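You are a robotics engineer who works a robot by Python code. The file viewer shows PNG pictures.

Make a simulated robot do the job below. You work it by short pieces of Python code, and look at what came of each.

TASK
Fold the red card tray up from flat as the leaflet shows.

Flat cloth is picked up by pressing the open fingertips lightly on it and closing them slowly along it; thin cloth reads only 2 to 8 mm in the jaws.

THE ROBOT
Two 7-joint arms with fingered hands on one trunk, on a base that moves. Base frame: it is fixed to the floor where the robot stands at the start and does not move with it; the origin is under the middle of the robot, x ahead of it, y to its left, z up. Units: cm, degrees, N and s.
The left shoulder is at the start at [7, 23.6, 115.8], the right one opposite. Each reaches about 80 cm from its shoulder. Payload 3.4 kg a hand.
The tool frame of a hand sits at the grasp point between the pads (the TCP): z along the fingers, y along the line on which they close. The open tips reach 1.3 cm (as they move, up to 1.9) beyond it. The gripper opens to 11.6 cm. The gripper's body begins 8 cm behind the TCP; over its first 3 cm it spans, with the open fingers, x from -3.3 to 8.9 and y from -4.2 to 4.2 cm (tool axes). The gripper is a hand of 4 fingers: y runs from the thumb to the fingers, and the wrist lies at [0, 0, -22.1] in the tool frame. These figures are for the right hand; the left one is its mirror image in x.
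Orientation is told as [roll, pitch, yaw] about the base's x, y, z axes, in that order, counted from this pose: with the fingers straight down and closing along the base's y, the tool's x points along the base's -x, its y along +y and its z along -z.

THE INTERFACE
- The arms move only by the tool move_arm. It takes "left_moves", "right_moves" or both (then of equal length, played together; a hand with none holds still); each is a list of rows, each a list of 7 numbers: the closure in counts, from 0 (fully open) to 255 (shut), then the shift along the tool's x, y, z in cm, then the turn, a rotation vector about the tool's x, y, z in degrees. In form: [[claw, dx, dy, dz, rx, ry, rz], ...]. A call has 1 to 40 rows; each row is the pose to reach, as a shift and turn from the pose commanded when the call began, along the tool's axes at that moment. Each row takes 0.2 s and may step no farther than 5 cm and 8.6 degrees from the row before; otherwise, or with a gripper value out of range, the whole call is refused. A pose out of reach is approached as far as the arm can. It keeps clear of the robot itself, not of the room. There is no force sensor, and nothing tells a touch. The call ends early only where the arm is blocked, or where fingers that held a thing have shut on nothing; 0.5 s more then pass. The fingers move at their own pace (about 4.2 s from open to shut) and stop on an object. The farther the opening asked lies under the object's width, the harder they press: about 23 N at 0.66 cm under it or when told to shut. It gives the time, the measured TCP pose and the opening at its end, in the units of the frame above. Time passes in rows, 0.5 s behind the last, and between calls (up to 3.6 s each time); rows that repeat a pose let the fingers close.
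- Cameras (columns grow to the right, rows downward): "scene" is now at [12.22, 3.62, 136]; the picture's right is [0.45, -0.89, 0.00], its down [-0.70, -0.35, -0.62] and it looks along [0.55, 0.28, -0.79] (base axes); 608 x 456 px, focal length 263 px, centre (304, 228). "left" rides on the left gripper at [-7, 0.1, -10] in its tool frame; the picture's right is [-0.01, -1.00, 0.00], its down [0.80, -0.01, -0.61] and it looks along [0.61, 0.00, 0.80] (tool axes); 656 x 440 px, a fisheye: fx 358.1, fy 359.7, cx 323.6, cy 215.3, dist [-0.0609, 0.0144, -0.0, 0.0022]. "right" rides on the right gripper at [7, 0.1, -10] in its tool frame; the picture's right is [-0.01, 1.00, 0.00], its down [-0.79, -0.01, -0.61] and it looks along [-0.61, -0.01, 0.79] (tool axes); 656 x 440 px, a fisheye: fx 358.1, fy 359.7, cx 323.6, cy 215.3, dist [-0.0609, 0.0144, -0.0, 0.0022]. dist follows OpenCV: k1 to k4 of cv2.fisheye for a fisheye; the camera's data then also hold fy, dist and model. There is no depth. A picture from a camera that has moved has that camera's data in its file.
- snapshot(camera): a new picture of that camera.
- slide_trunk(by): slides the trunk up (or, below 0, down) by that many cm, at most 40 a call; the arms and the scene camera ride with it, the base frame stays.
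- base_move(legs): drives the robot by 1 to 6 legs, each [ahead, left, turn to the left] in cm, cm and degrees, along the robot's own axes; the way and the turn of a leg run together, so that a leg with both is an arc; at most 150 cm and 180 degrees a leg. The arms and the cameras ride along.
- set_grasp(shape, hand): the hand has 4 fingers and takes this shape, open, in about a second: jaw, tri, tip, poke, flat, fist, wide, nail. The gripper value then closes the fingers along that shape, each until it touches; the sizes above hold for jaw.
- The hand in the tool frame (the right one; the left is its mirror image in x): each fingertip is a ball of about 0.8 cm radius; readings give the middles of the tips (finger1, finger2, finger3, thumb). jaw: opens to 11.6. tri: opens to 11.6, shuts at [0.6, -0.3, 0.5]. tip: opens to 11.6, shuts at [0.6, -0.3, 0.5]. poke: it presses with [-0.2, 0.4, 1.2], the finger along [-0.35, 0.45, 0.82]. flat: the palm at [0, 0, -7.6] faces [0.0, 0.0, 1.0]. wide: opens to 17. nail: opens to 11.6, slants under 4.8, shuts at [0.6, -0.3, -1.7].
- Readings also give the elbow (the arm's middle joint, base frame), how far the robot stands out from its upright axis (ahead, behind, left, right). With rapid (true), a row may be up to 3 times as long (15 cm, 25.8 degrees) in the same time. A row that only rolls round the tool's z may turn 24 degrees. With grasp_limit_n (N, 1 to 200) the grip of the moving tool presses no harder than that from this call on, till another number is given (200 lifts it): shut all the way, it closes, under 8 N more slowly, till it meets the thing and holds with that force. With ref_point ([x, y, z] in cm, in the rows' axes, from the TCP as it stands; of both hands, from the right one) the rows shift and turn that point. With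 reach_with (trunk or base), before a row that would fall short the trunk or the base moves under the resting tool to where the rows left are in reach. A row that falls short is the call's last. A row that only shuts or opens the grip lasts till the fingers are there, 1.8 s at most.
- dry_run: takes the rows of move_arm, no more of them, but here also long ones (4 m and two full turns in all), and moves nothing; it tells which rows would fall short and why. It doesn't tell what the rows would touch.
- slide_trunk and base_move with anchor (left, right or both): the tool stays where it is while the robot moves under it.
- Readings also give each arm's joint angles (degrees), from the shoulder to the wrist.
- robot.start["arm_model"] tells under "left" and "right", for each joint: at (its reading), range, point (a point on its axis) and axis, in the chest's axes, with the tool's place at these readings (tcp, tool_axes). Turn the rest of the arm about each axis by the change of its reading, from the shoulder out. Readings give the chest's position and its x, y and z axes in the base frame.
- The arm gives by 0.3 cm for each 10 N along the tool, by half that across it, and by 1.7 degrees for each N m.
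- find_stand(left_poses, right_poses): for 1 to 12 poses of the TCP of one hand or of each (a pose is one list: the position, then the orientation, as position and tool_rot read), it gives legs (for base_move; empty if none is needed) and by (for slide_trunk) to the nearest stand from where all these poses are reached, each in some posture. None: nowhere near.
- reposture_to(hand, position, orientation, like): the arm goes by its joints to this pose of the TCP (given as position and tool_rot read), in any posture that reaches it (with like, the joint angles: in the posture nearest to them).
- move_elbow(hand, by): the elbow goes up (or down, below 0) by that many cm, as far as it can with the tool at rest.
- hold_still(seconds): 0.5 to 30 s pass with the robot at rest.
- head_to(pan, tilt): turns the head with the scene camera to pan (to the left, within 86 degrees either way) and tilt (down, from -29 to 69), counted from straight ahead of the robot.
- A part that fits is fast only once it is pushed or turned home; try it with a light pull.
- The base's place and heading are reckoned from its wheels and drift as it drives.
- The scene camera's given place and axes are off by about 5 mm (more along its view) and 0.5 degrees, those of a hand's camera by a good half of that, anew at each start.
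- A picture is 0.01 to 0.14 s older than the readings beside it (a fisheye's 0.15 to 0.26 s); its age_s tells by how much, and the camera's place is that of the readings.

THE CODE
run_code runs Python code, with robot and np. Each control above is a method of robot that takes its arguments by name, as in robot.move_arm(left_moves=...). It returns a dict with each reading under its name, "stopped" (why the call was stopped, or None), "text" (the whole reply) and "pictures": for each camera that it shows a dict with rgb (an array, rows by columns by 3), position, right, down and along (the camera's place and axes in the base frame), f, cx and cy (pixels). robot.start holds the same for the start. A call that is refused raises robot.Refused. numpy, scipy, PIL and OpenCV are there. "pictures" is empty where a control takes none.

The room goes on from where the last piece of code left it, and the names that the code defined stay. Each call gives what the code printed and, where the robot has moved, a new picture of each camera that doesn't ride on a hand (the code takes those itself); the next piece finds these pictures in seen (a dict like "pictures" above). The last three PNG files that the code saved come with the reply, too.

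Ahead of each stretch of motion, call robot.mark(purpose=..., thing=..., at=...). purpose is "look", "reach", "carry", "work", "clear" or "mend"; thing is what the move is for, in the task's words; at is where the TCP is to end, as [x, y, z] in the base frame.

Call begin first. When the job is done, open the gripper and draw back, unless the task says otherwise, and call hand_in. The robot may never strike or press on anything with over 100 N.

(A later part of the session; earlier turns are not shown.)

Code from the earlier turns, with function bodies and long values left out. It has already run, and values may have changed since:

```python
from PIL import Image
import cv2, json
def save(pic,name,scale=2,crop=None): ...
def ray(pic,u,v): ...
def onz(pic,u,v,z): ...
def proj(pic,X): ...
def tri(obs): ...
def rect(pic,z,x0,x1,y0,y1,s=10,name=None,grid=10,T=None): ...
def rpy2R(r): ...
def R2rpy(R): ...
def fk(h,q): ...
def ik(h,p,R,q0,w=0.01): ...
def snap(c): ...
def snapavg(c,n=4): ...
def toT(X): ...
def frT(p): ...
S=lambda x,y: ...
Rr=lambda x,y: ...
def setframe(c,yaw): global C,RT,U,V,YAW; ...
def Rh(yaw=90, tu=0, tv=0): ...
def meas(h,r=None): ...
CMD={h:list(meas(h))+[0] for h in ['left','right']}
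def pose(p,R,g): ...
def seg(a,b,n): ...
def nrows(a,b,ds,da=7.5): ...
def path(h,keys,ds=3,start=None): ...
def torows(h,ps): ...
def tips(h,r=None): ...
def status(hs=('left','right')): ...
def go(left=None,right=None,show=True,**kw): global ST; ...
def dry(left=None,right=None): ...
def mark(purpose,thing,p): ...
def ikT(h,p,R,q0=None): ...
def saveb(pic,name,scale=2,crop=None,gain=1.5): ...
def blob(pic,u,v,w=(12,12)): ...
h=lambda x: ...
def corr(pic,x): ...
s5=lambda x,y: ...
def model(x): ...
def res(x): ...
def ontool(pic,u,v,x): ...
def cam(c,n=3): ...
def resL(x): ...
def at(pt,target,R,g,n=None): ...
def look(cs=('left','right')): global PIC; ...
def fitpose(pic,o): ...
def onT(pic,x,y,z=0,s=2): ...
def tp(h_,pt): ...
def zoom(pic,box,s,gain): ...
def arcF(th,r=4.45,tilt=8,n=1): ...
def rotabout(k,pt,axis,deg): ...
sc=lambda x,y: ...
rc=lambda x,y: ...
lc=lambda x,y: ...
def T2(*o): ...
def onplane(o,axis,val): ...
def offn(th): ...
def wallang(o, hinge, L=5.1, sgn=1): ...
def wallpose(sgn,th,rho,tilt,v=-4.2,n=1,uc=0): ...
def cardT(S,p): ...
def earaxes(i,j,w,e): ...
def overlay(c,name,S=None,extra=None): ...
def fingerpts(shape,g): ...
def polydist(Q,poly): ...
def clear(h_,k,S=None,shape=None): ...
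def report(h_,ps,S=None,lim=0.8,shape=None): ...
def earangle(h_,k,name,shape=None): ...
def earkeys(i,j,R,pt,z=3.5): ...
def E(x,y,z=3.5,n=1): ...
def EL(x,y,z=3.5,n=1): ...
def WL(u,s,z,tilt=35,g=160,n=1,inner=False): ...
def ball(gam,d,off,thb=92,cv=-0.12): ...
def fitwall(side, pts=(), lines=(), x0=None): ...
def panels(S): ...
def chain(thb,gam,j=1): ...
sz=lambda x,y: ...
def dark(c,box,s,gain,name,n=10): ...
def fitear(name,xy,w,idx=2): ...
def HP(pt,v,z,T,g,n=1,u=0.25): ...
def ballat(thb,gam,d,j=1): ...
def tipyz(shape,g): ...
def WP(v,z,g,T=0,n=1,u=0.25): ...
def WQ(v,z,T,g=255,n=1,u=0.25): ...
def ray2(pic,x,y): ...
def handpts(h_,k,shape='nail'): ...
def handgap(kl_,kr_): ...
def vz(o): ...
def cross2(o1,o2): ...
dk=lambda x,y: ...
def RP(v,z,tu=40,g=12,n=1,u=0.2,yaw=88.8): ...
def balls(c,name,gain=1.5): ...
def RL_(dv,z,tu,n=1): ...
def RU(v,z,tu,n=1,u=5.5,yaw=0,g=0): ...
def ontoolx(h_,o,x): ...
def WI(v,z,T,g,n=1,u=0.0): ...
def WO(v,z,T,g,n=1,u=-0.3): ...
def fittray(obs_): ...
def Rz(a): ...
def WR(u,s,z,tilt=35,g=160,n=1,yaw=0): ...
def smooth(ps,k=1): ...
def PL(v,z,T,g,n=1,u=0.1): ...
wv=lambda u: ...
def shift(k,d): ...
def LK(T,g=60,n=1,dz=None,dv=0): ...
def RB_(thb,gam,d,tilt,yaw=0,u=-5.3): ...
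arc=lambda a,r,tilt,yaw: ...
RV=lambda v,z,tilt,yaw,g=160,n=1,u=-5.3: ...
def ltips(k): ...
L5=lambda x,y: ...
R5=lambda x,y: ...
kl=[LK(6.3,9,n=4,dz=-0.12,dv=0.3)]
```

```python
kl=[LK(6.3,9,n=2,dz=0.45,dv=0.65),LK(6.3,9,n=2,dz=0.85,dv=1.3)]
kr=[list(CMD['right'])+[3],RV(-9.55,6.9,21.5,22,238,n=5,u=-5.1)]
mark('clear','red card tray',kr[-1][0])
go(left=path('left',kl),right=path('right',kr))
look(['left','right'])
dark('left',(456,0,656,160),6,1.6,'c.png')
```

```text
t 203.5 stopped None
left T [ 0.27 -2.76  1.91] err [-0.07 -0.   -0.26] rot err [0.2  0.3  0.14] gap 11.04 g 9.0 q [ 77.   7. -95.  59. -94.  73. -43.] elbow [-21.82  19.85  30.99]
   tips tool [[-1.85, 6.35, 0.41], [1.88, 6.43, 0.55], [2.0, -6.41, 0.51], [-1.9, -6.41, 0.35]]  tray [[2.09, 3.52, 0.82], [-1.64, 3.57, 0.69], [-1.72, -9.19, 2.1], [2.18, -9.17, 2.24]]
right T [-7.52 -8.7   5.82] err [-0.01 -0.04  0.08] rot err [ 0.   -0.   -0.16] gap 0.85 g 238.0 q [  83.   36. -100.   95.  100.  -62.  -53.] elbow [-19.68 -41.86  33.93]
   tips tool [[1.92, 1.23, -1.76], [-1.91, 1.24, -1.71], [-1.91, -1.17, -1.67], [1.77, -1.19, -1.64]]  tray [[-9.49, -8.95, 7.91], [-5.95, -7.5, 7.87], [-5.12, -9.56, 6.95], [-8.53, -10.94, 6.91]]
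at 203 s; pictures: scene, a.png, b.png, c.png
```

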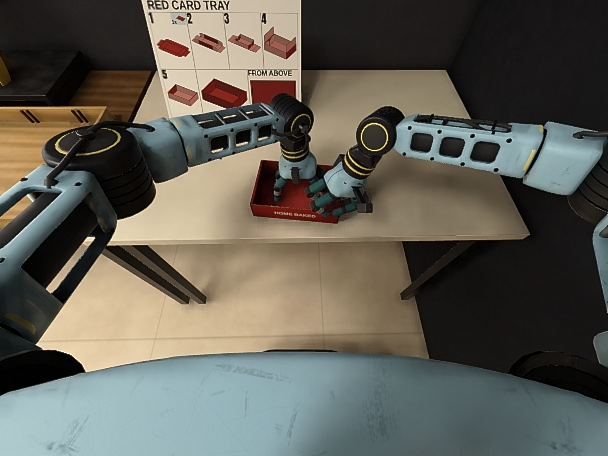

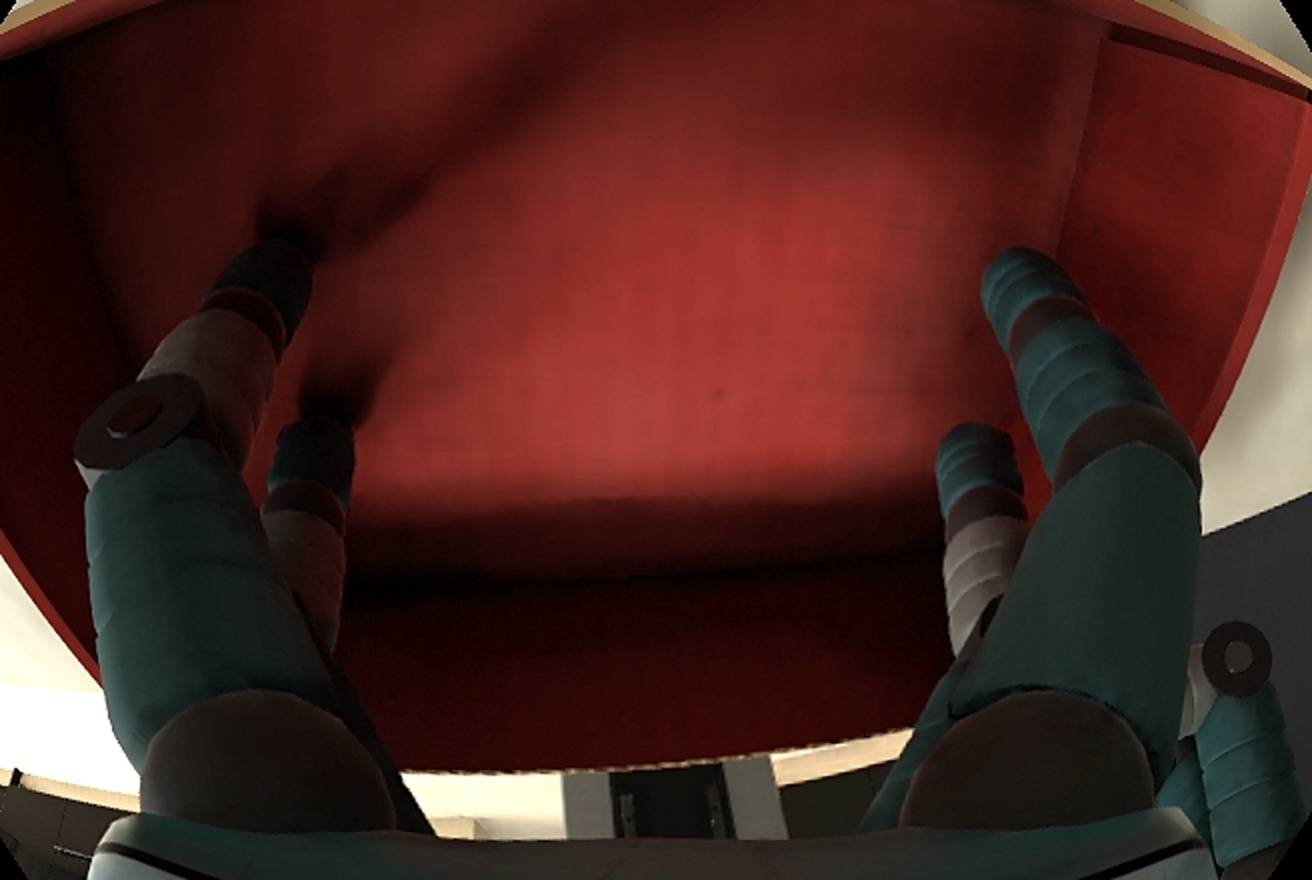

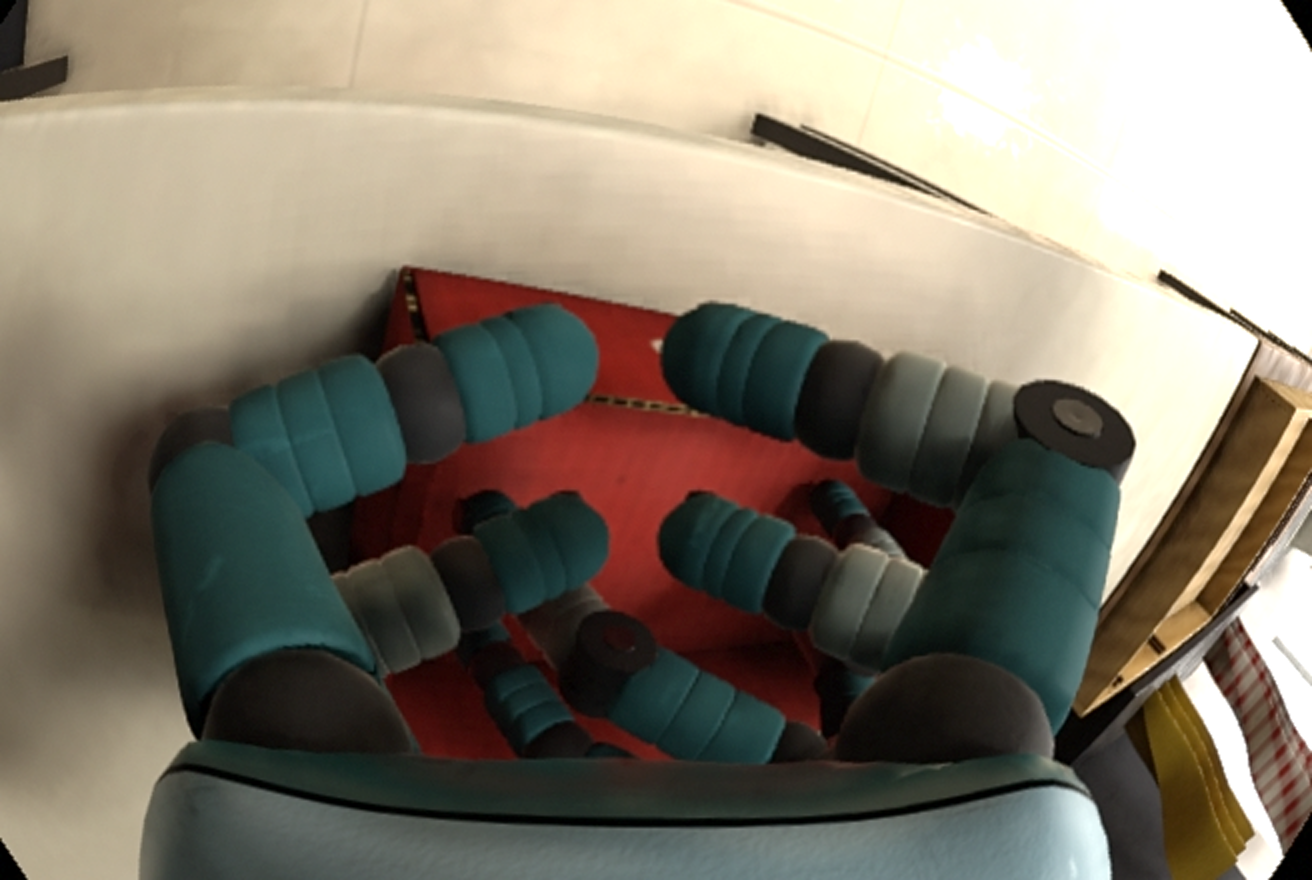

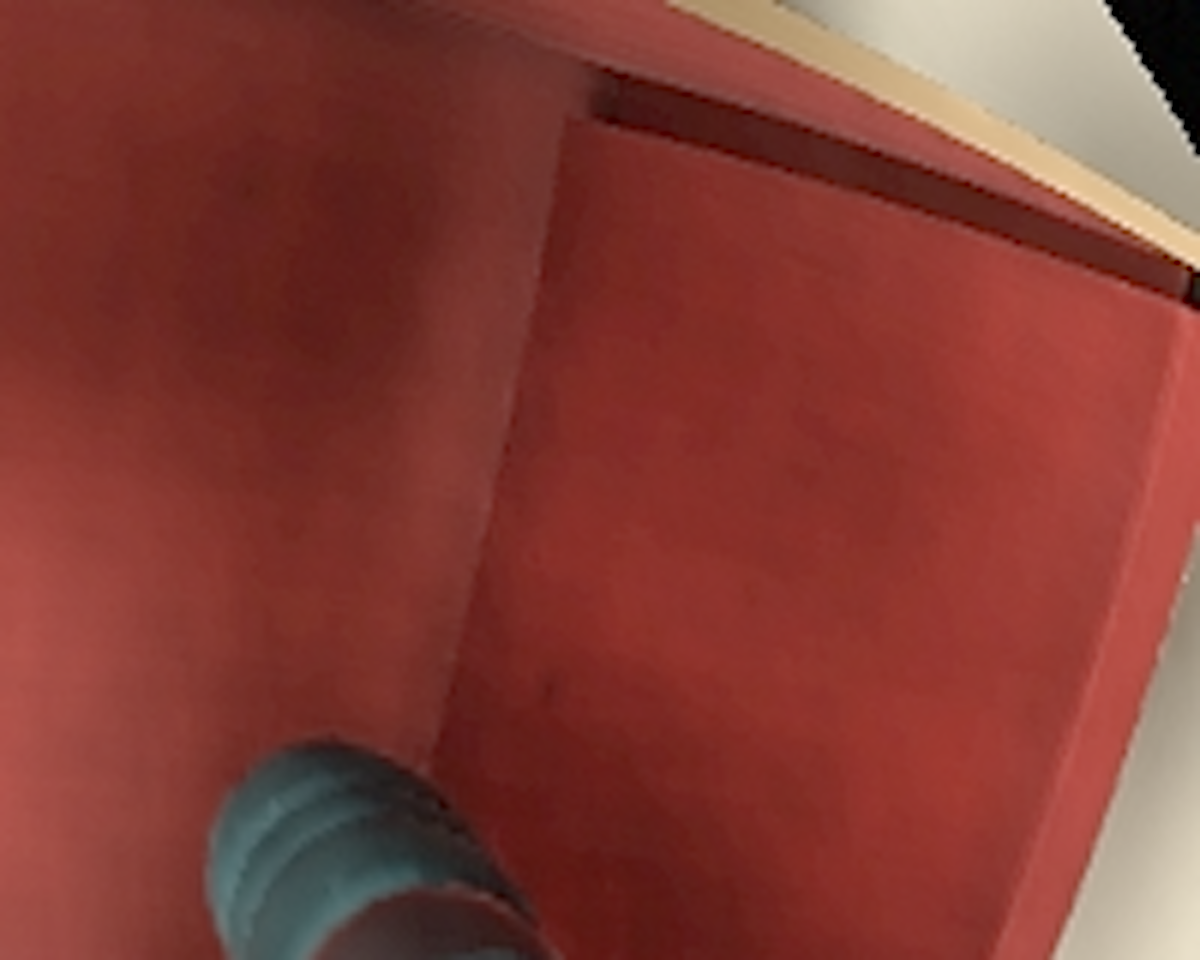

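```python
kl=[PL(-1.8,6,4,4,n=4,u=0.3),PL(0.5,13,0,0,n=4,u=-1),PL(2,18,0,0,n=3,u=-3)]
pR=toT(CMD['right'][0])
kr=[pose(pR+[-0.5,-2,4.5],Rz(22)@Rh(0,21.5),200)+[3],pose(pR+[-2,-8,9.5],Rz(18)@Rh(0,16),100)+[4],pose(pR+[-3,-12,12.5],Rz(15)@Rh(0,12),0)+[4]]
pl=smooth(path('left',kl));pr=smooth(path('right',kr))
print([handgap(a,b) for a,b in zip(pl,pr)])
dry(left=pl,right=pr)
```

```text
[(2.7, 6, 1), (3.41, 2, 1), (4.04, 5, 1), (4.87, 5, 1), (5.93, 2, 1), (6.6, 2, 1), (7.31, 2, 1), (7.93, 2, 1), (8.39, 2, 1), (8.81, 2, 1), (9.25, 2, 1)]
every row is in reach
left fingertips at the last pose, as now bent (base frame): [[52.8, 31.5, 95.8], [49.0, 31.0, 95.7], [50.7, 18.3, 95.7], [54.5, 18.8, 95.8]]
right fingertips at the last pose, as now bent (base frame): [[45.4, 1.4, 98.6], [48.9, 2.9, 98.5], [49.8, 0.7, 98.0], [46.4, -0.7, 98.0]]
at 203 s; pictures: scene
```

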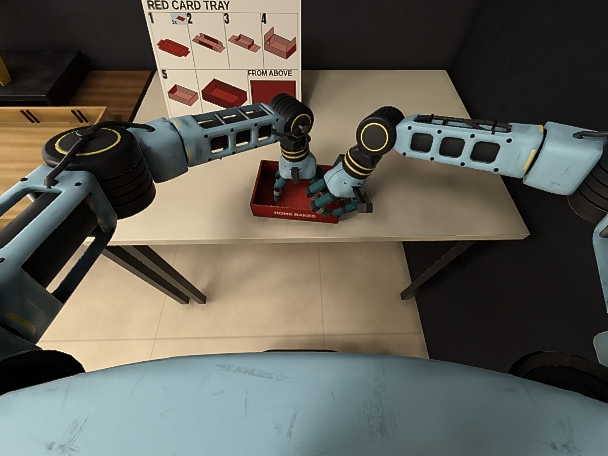

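```python
q=None
for k in pr:
    q,e,el=ikT('right',toT(k[0]),RT.T@k[1],q)
print(np.round(q),e,el)
if el[1]>-51:
    mark('clear','red card tray',kl[-1][0])
    go(left=pl,right=pr)
    look(['scene','left','right'])
```

```text
[100.  59. -96. 117. 103. -81. -43.] 0.0007792193939797573 [[-44.67 -23.52  37.44]
 [-44.09 -30.19  37.43]
 [-39.34 -36.83  38.12]
 [-25.91 -50.67  39.85]
 [-18.89 -43.39  40.05]
 [ -9.32 -25.1   39.9 ]
 [ -9.62 -23.99  34.52]]
Traceback (most recent call last):
  File "code149", line 5, in <module>
    if el[1]>-51:
       ^^^^^^^^^
ValueError: The truth value of an array with more than one element is ambiguous. Use a.any() or a.all()
at 203 s; pictures: none, as the robot has not moved
```

```python
kl=[PL(-1.8,6,4,4,n=4,u=0.3),PL(1,13,0,0,n=4,u=-1),PL(3,18,0,0,n=3,u=-3)]
kr=[pose(pR+[-0.5,-2,4.5],Rz(22)@Rh(0,21.5),200)+[3],pose(pR+[-1,-6.5,9.5],Rz(18)@Rh(0,18),100)+[4],pose(pR+[-1,-9,12],Rz(15)@Rh(0,16),0)+[4]]
pl=smooth(path('left',kl));pr=smooth(path('right',kr))
print(min(handgap(a,b) for a,b in zip(pl,pr)))
mark('clear','red card tray',kl[-1][0])
go(left=pl,right=pr)
look(['scene','left','right'])
```

```text
(2.7, 6, 1)
t 206.2 stopped None
left T [-3.09  2.89 18.01] err [-0.09 -0.11  0.01] rot err [ 0.2  -0.1  -0.06] gap 11.47 g 0.0 q [ 94.  21. -91.  83. -87.  91. -33.] elbow [-22.73  26.43  39.66]
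   tips tool [[-1.98, 6.54, 0.48], [1.91, 6.62, 0.51], [1.96, -6.66, 0.49], [-1.92, -6.6, 0.39]]  tray [[-1.1, 9.43, 17.56], [-4.99, 9.51, 17.52], [-5.06, -3.77, 17.5], [-1.18, -3.71, 17.6]]
right T [ -8.49 -17.74  17.78] err [ 0.02 -0.08  0.04] rot err [0.02 0.32 0.04] gap 11.56 g 0.0 q [ 99.  54. -97. 110. 106. -77. -46.] elbow [-24.56 -48.69  39.99]
   tips tool [[1.86, 6.64, 0.47], [-1.83, 6.53, 0.52], [-1.95, -6.63, 0.52], [1.92, -6.63, 0.49]]  tray [[-11.97, -11.93, 19.18], [-8.38, -11.06, 19.09], [-5.0, -23.25, 15.44], [-8.73, -24.26, 15.48]]
at 206 s; pictures: scene, a.png, b.png, c.png
```

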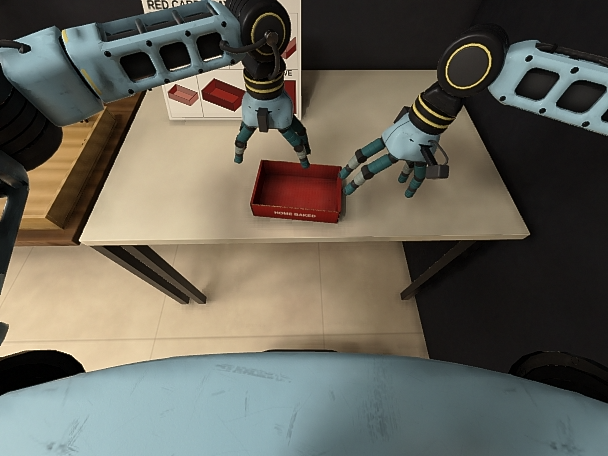

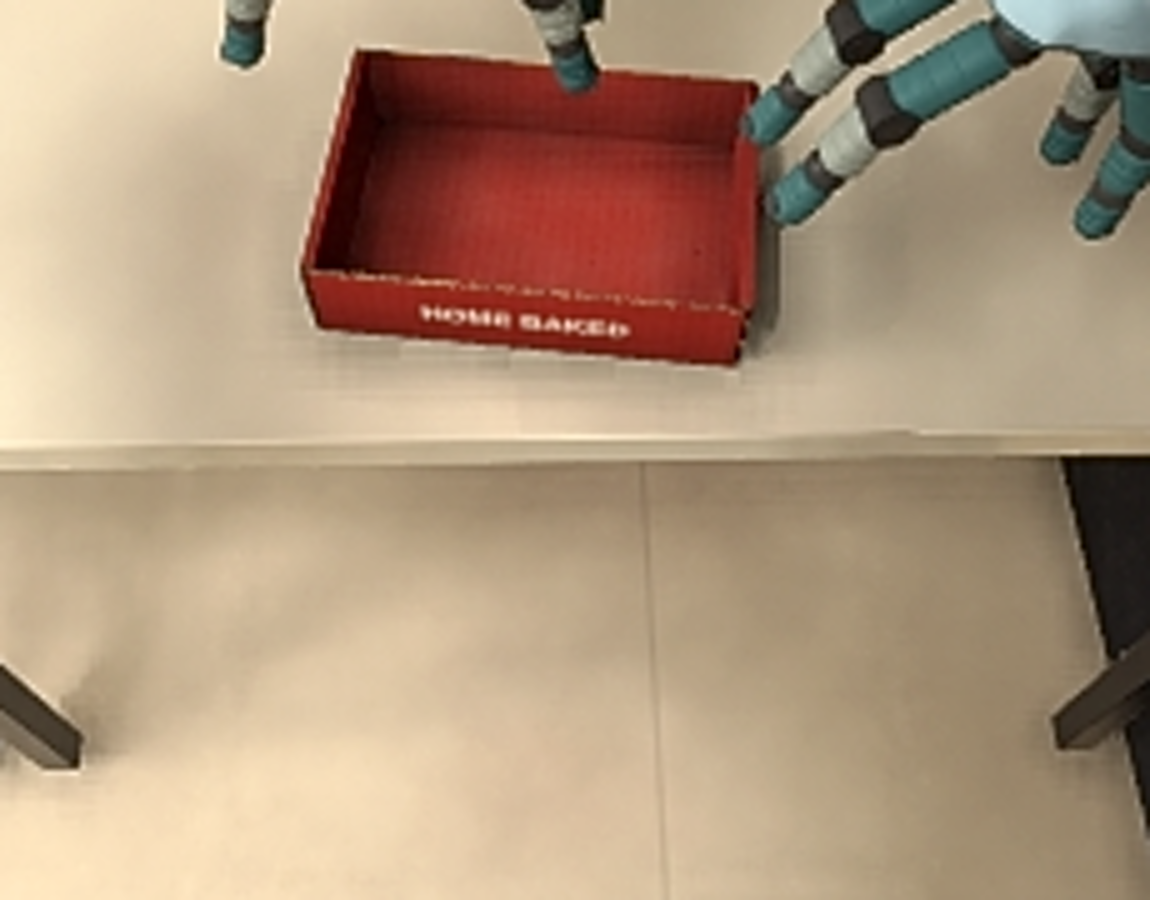

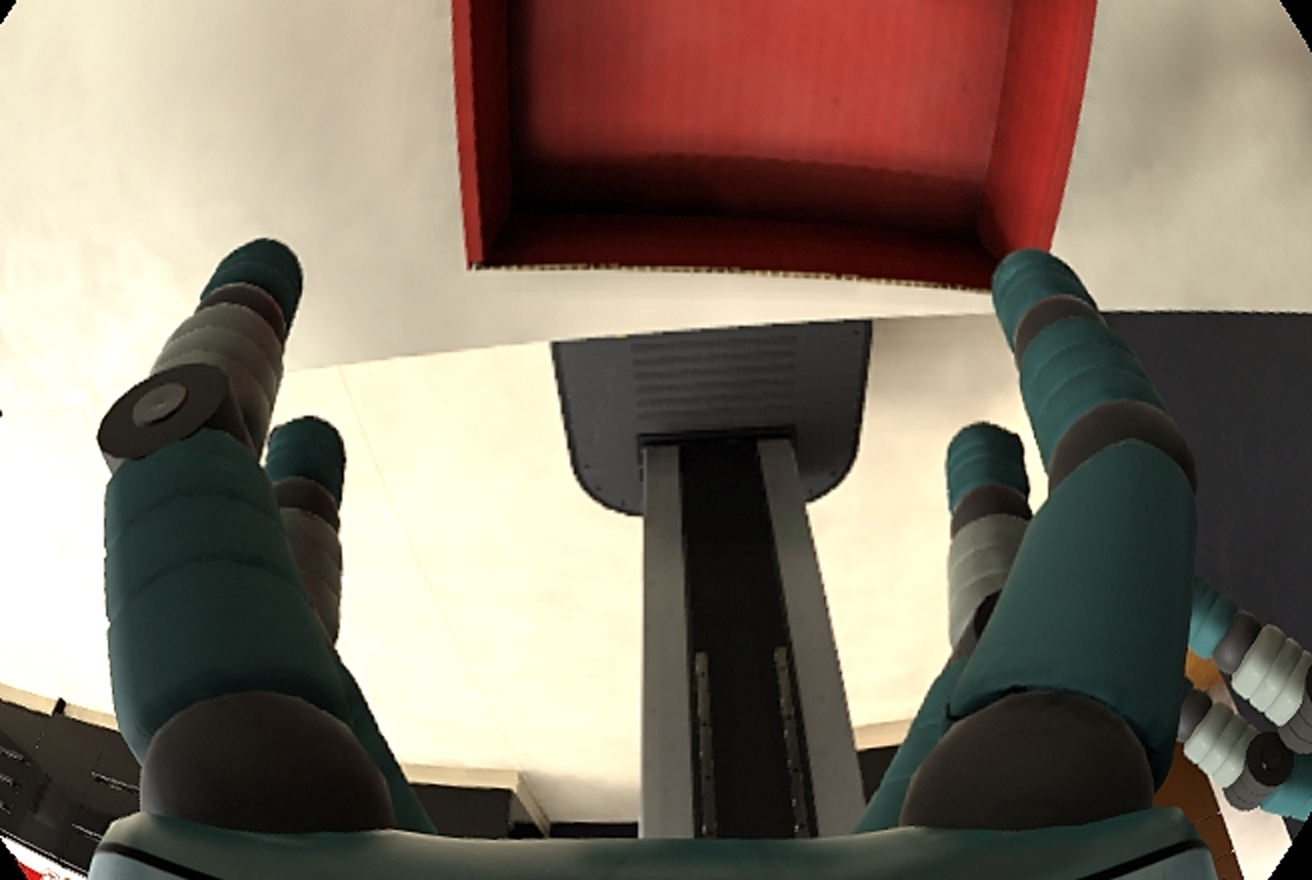

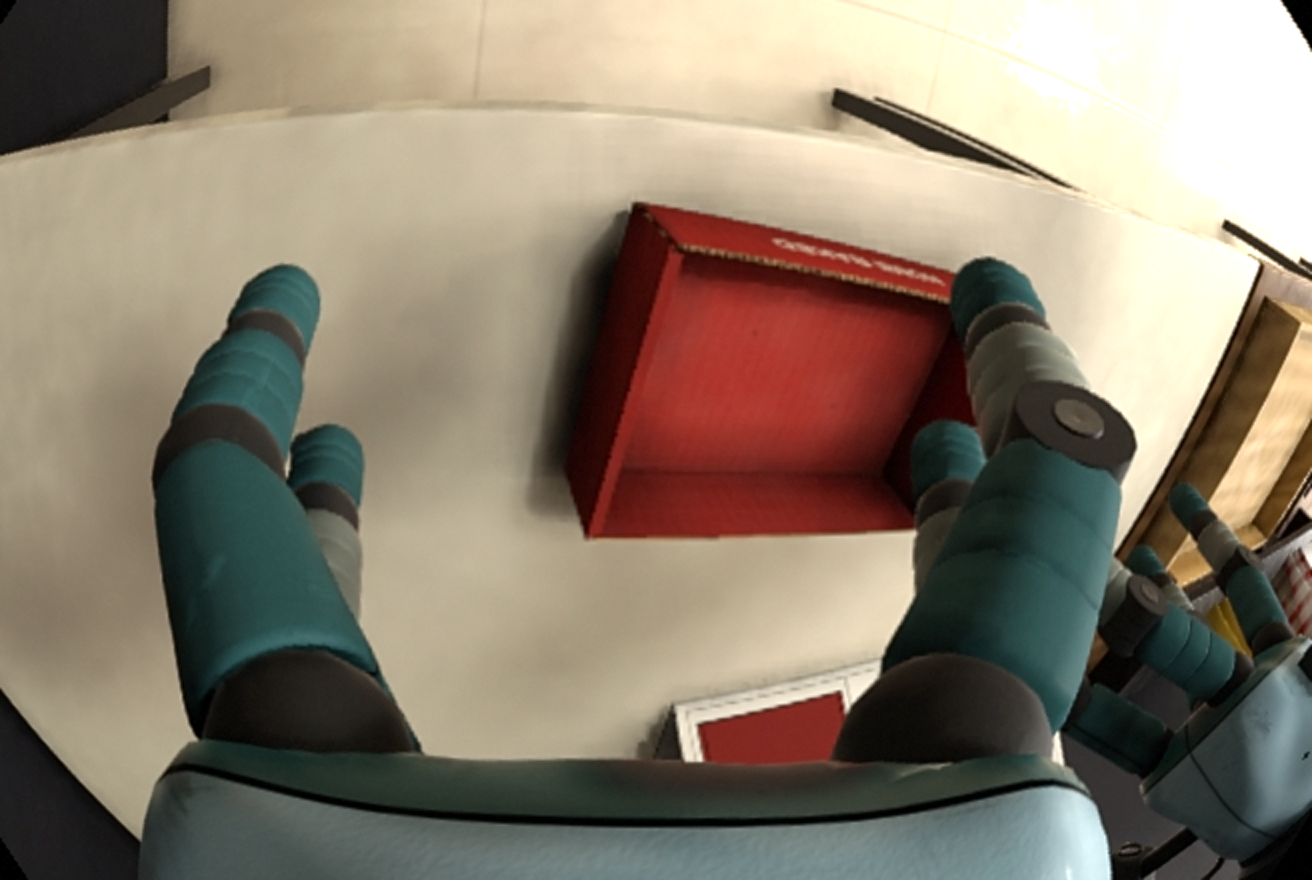

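```python
dark('left',(215,0,560,160),4,1.5,'a.png',n=20)
dark('right',(270,90,500,280),5,1.6,'b.png',n=20)
p0=robot.start['pictures']['scene']
Image.fromarray(np.hstack([p0['rgb'],PIC['scene']['rgb']]).astype(np.uint8)).resize((1824,684),Image.BICUBIC).save('c.png')
cs=[onplane(sc(*p),2,5.05) for p in [(357,48),(760,84),(750,313),(301,268)]]
cs=np.array(cs);print(cs.round(2),[round(float(np.linalg.norm(cs[i]-cs[i-1])),2) for i in range(4)],'centre base',frT(cs.mean(0)))
print('near bottom',onplane(sc(318,327),2,-0.28),onplane(sc(739,365),2,-0.28))
im=p0['rgb'].astype(int);m=((im[...,0]>1.9*im[...,1])&(im[...,0]>70)).astype(np.uint8)
n_,lab,st,cen=cv2.connectedComponentsWithStats(m)
for i in range(1,n_):
    if st[i,4]>1500:
        cnt=max(cv2.findContours((lab==i).astype(np.uint8),cv2.RETR_EXTERNAL,cv2.CHAIN_APPROX_NONE)[0],key=len)[:,0]
        P=np.array([frT(onplane((p0,x,y),2,-0.1))[:2] for x,y in cnt],np.float32);print(st[i],cv2.minAreaRect(P))
```

```text
[[  7.38   8.53   5.05]
 [  6.88 -12.49   5.05]
 [ -7.24 -12.25   5.05]
 [ -6.67   8.81   5.05]] [14.06, 21.02, 14.12, 21.07] centre base [55.46 21.56 83.38]
near bottom [-6.56  8.88 -0.28] [ -6.84 -12.37  -0.28]
[ 257  182  126   78 6555] ((58.50023651123047, 23.573904037475586), (24.602182388305664, 38.46205139160156), 12.94995403289795)
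at 206 s; pictures: a.png, b.png, c.png
```

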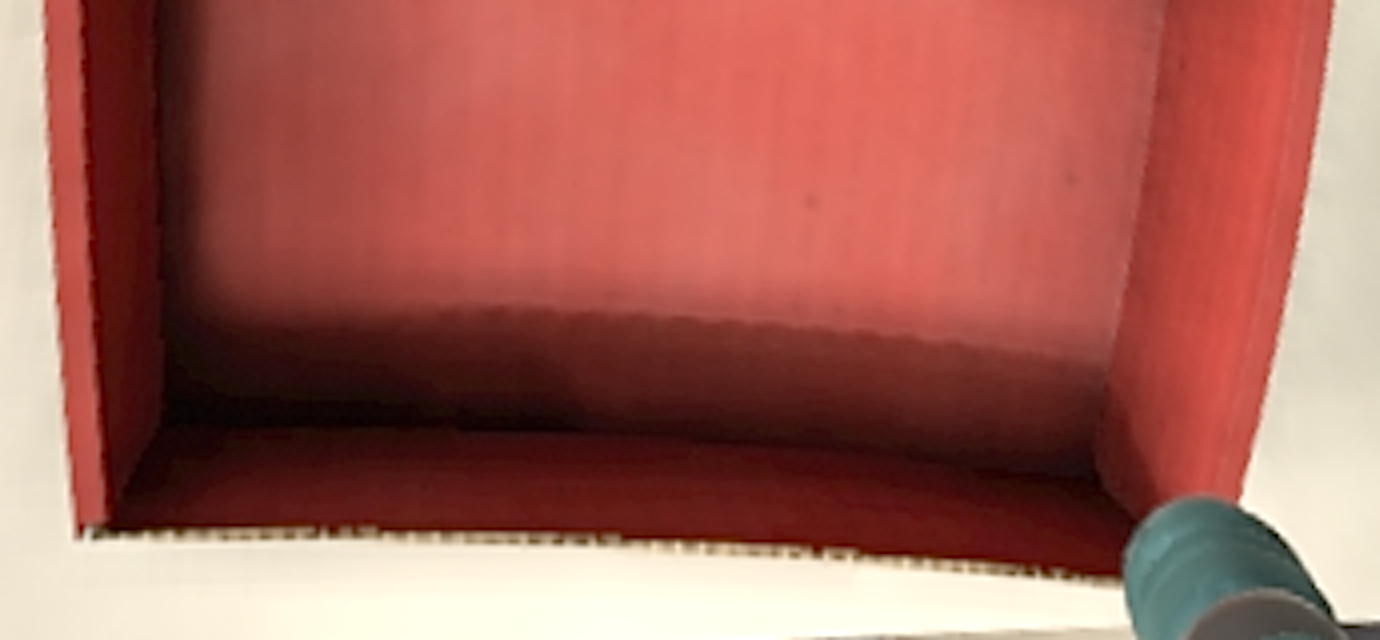

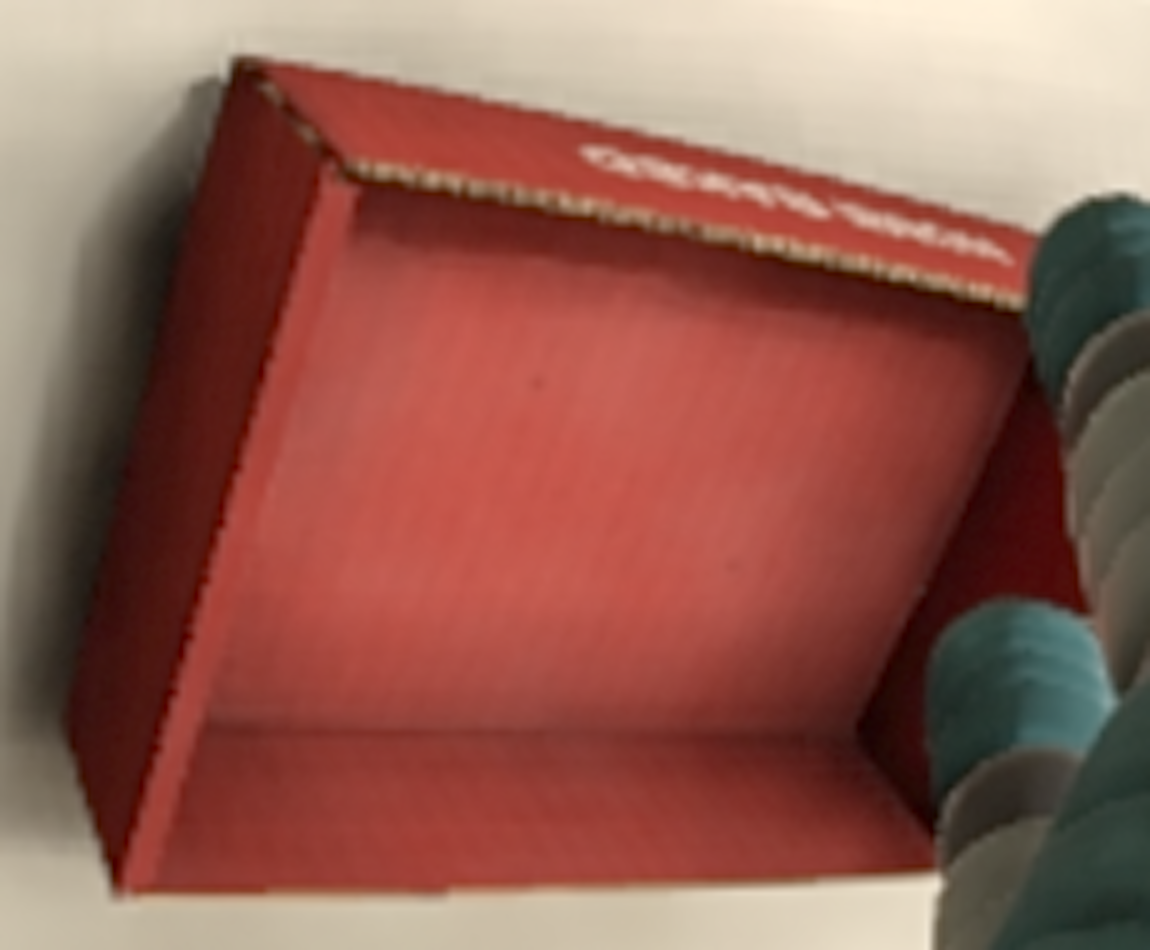

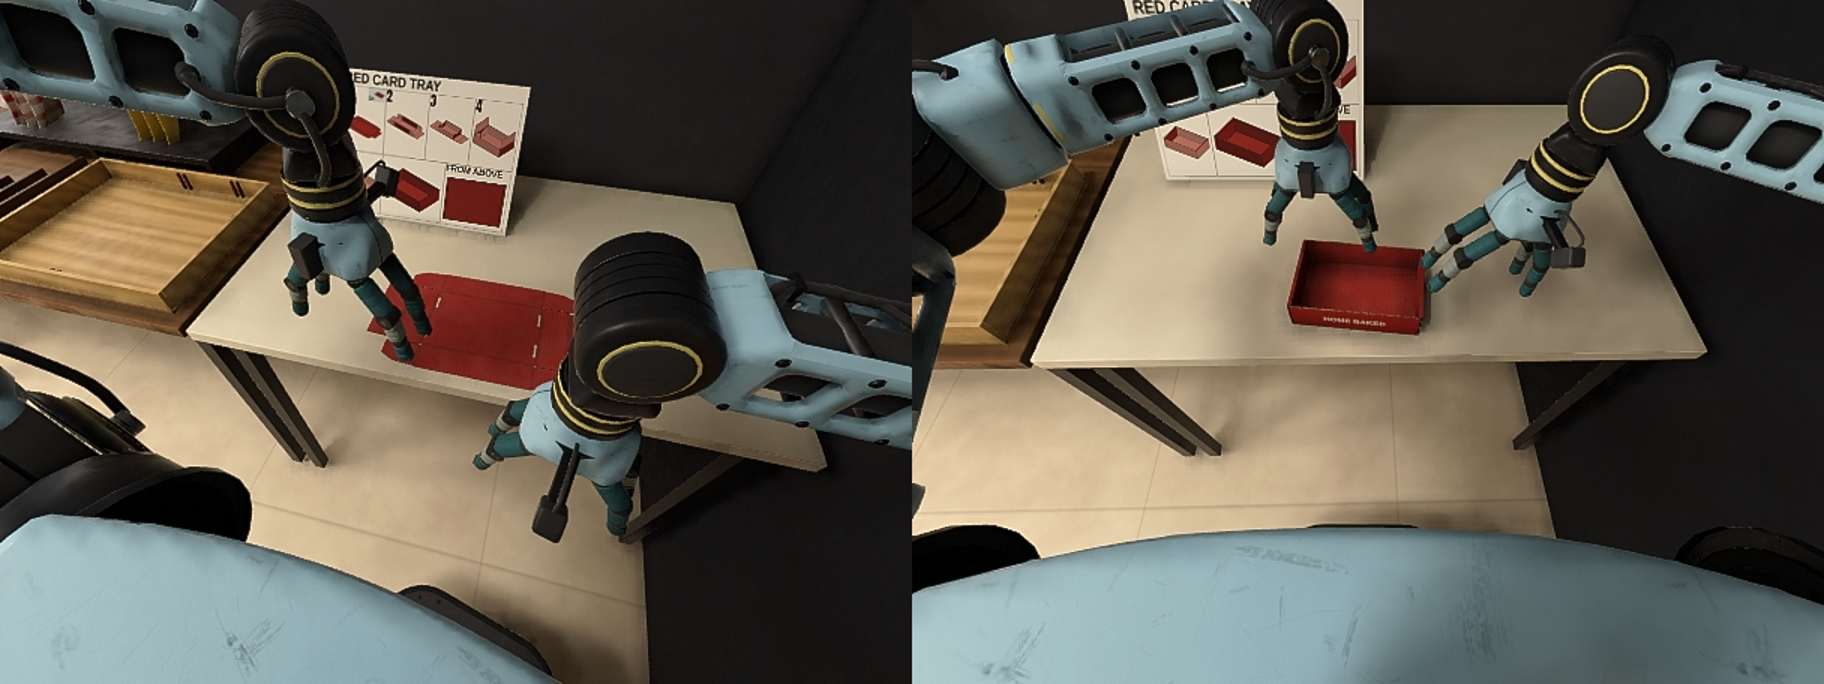

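Request:
hand_in()

```text
Handed in.
```

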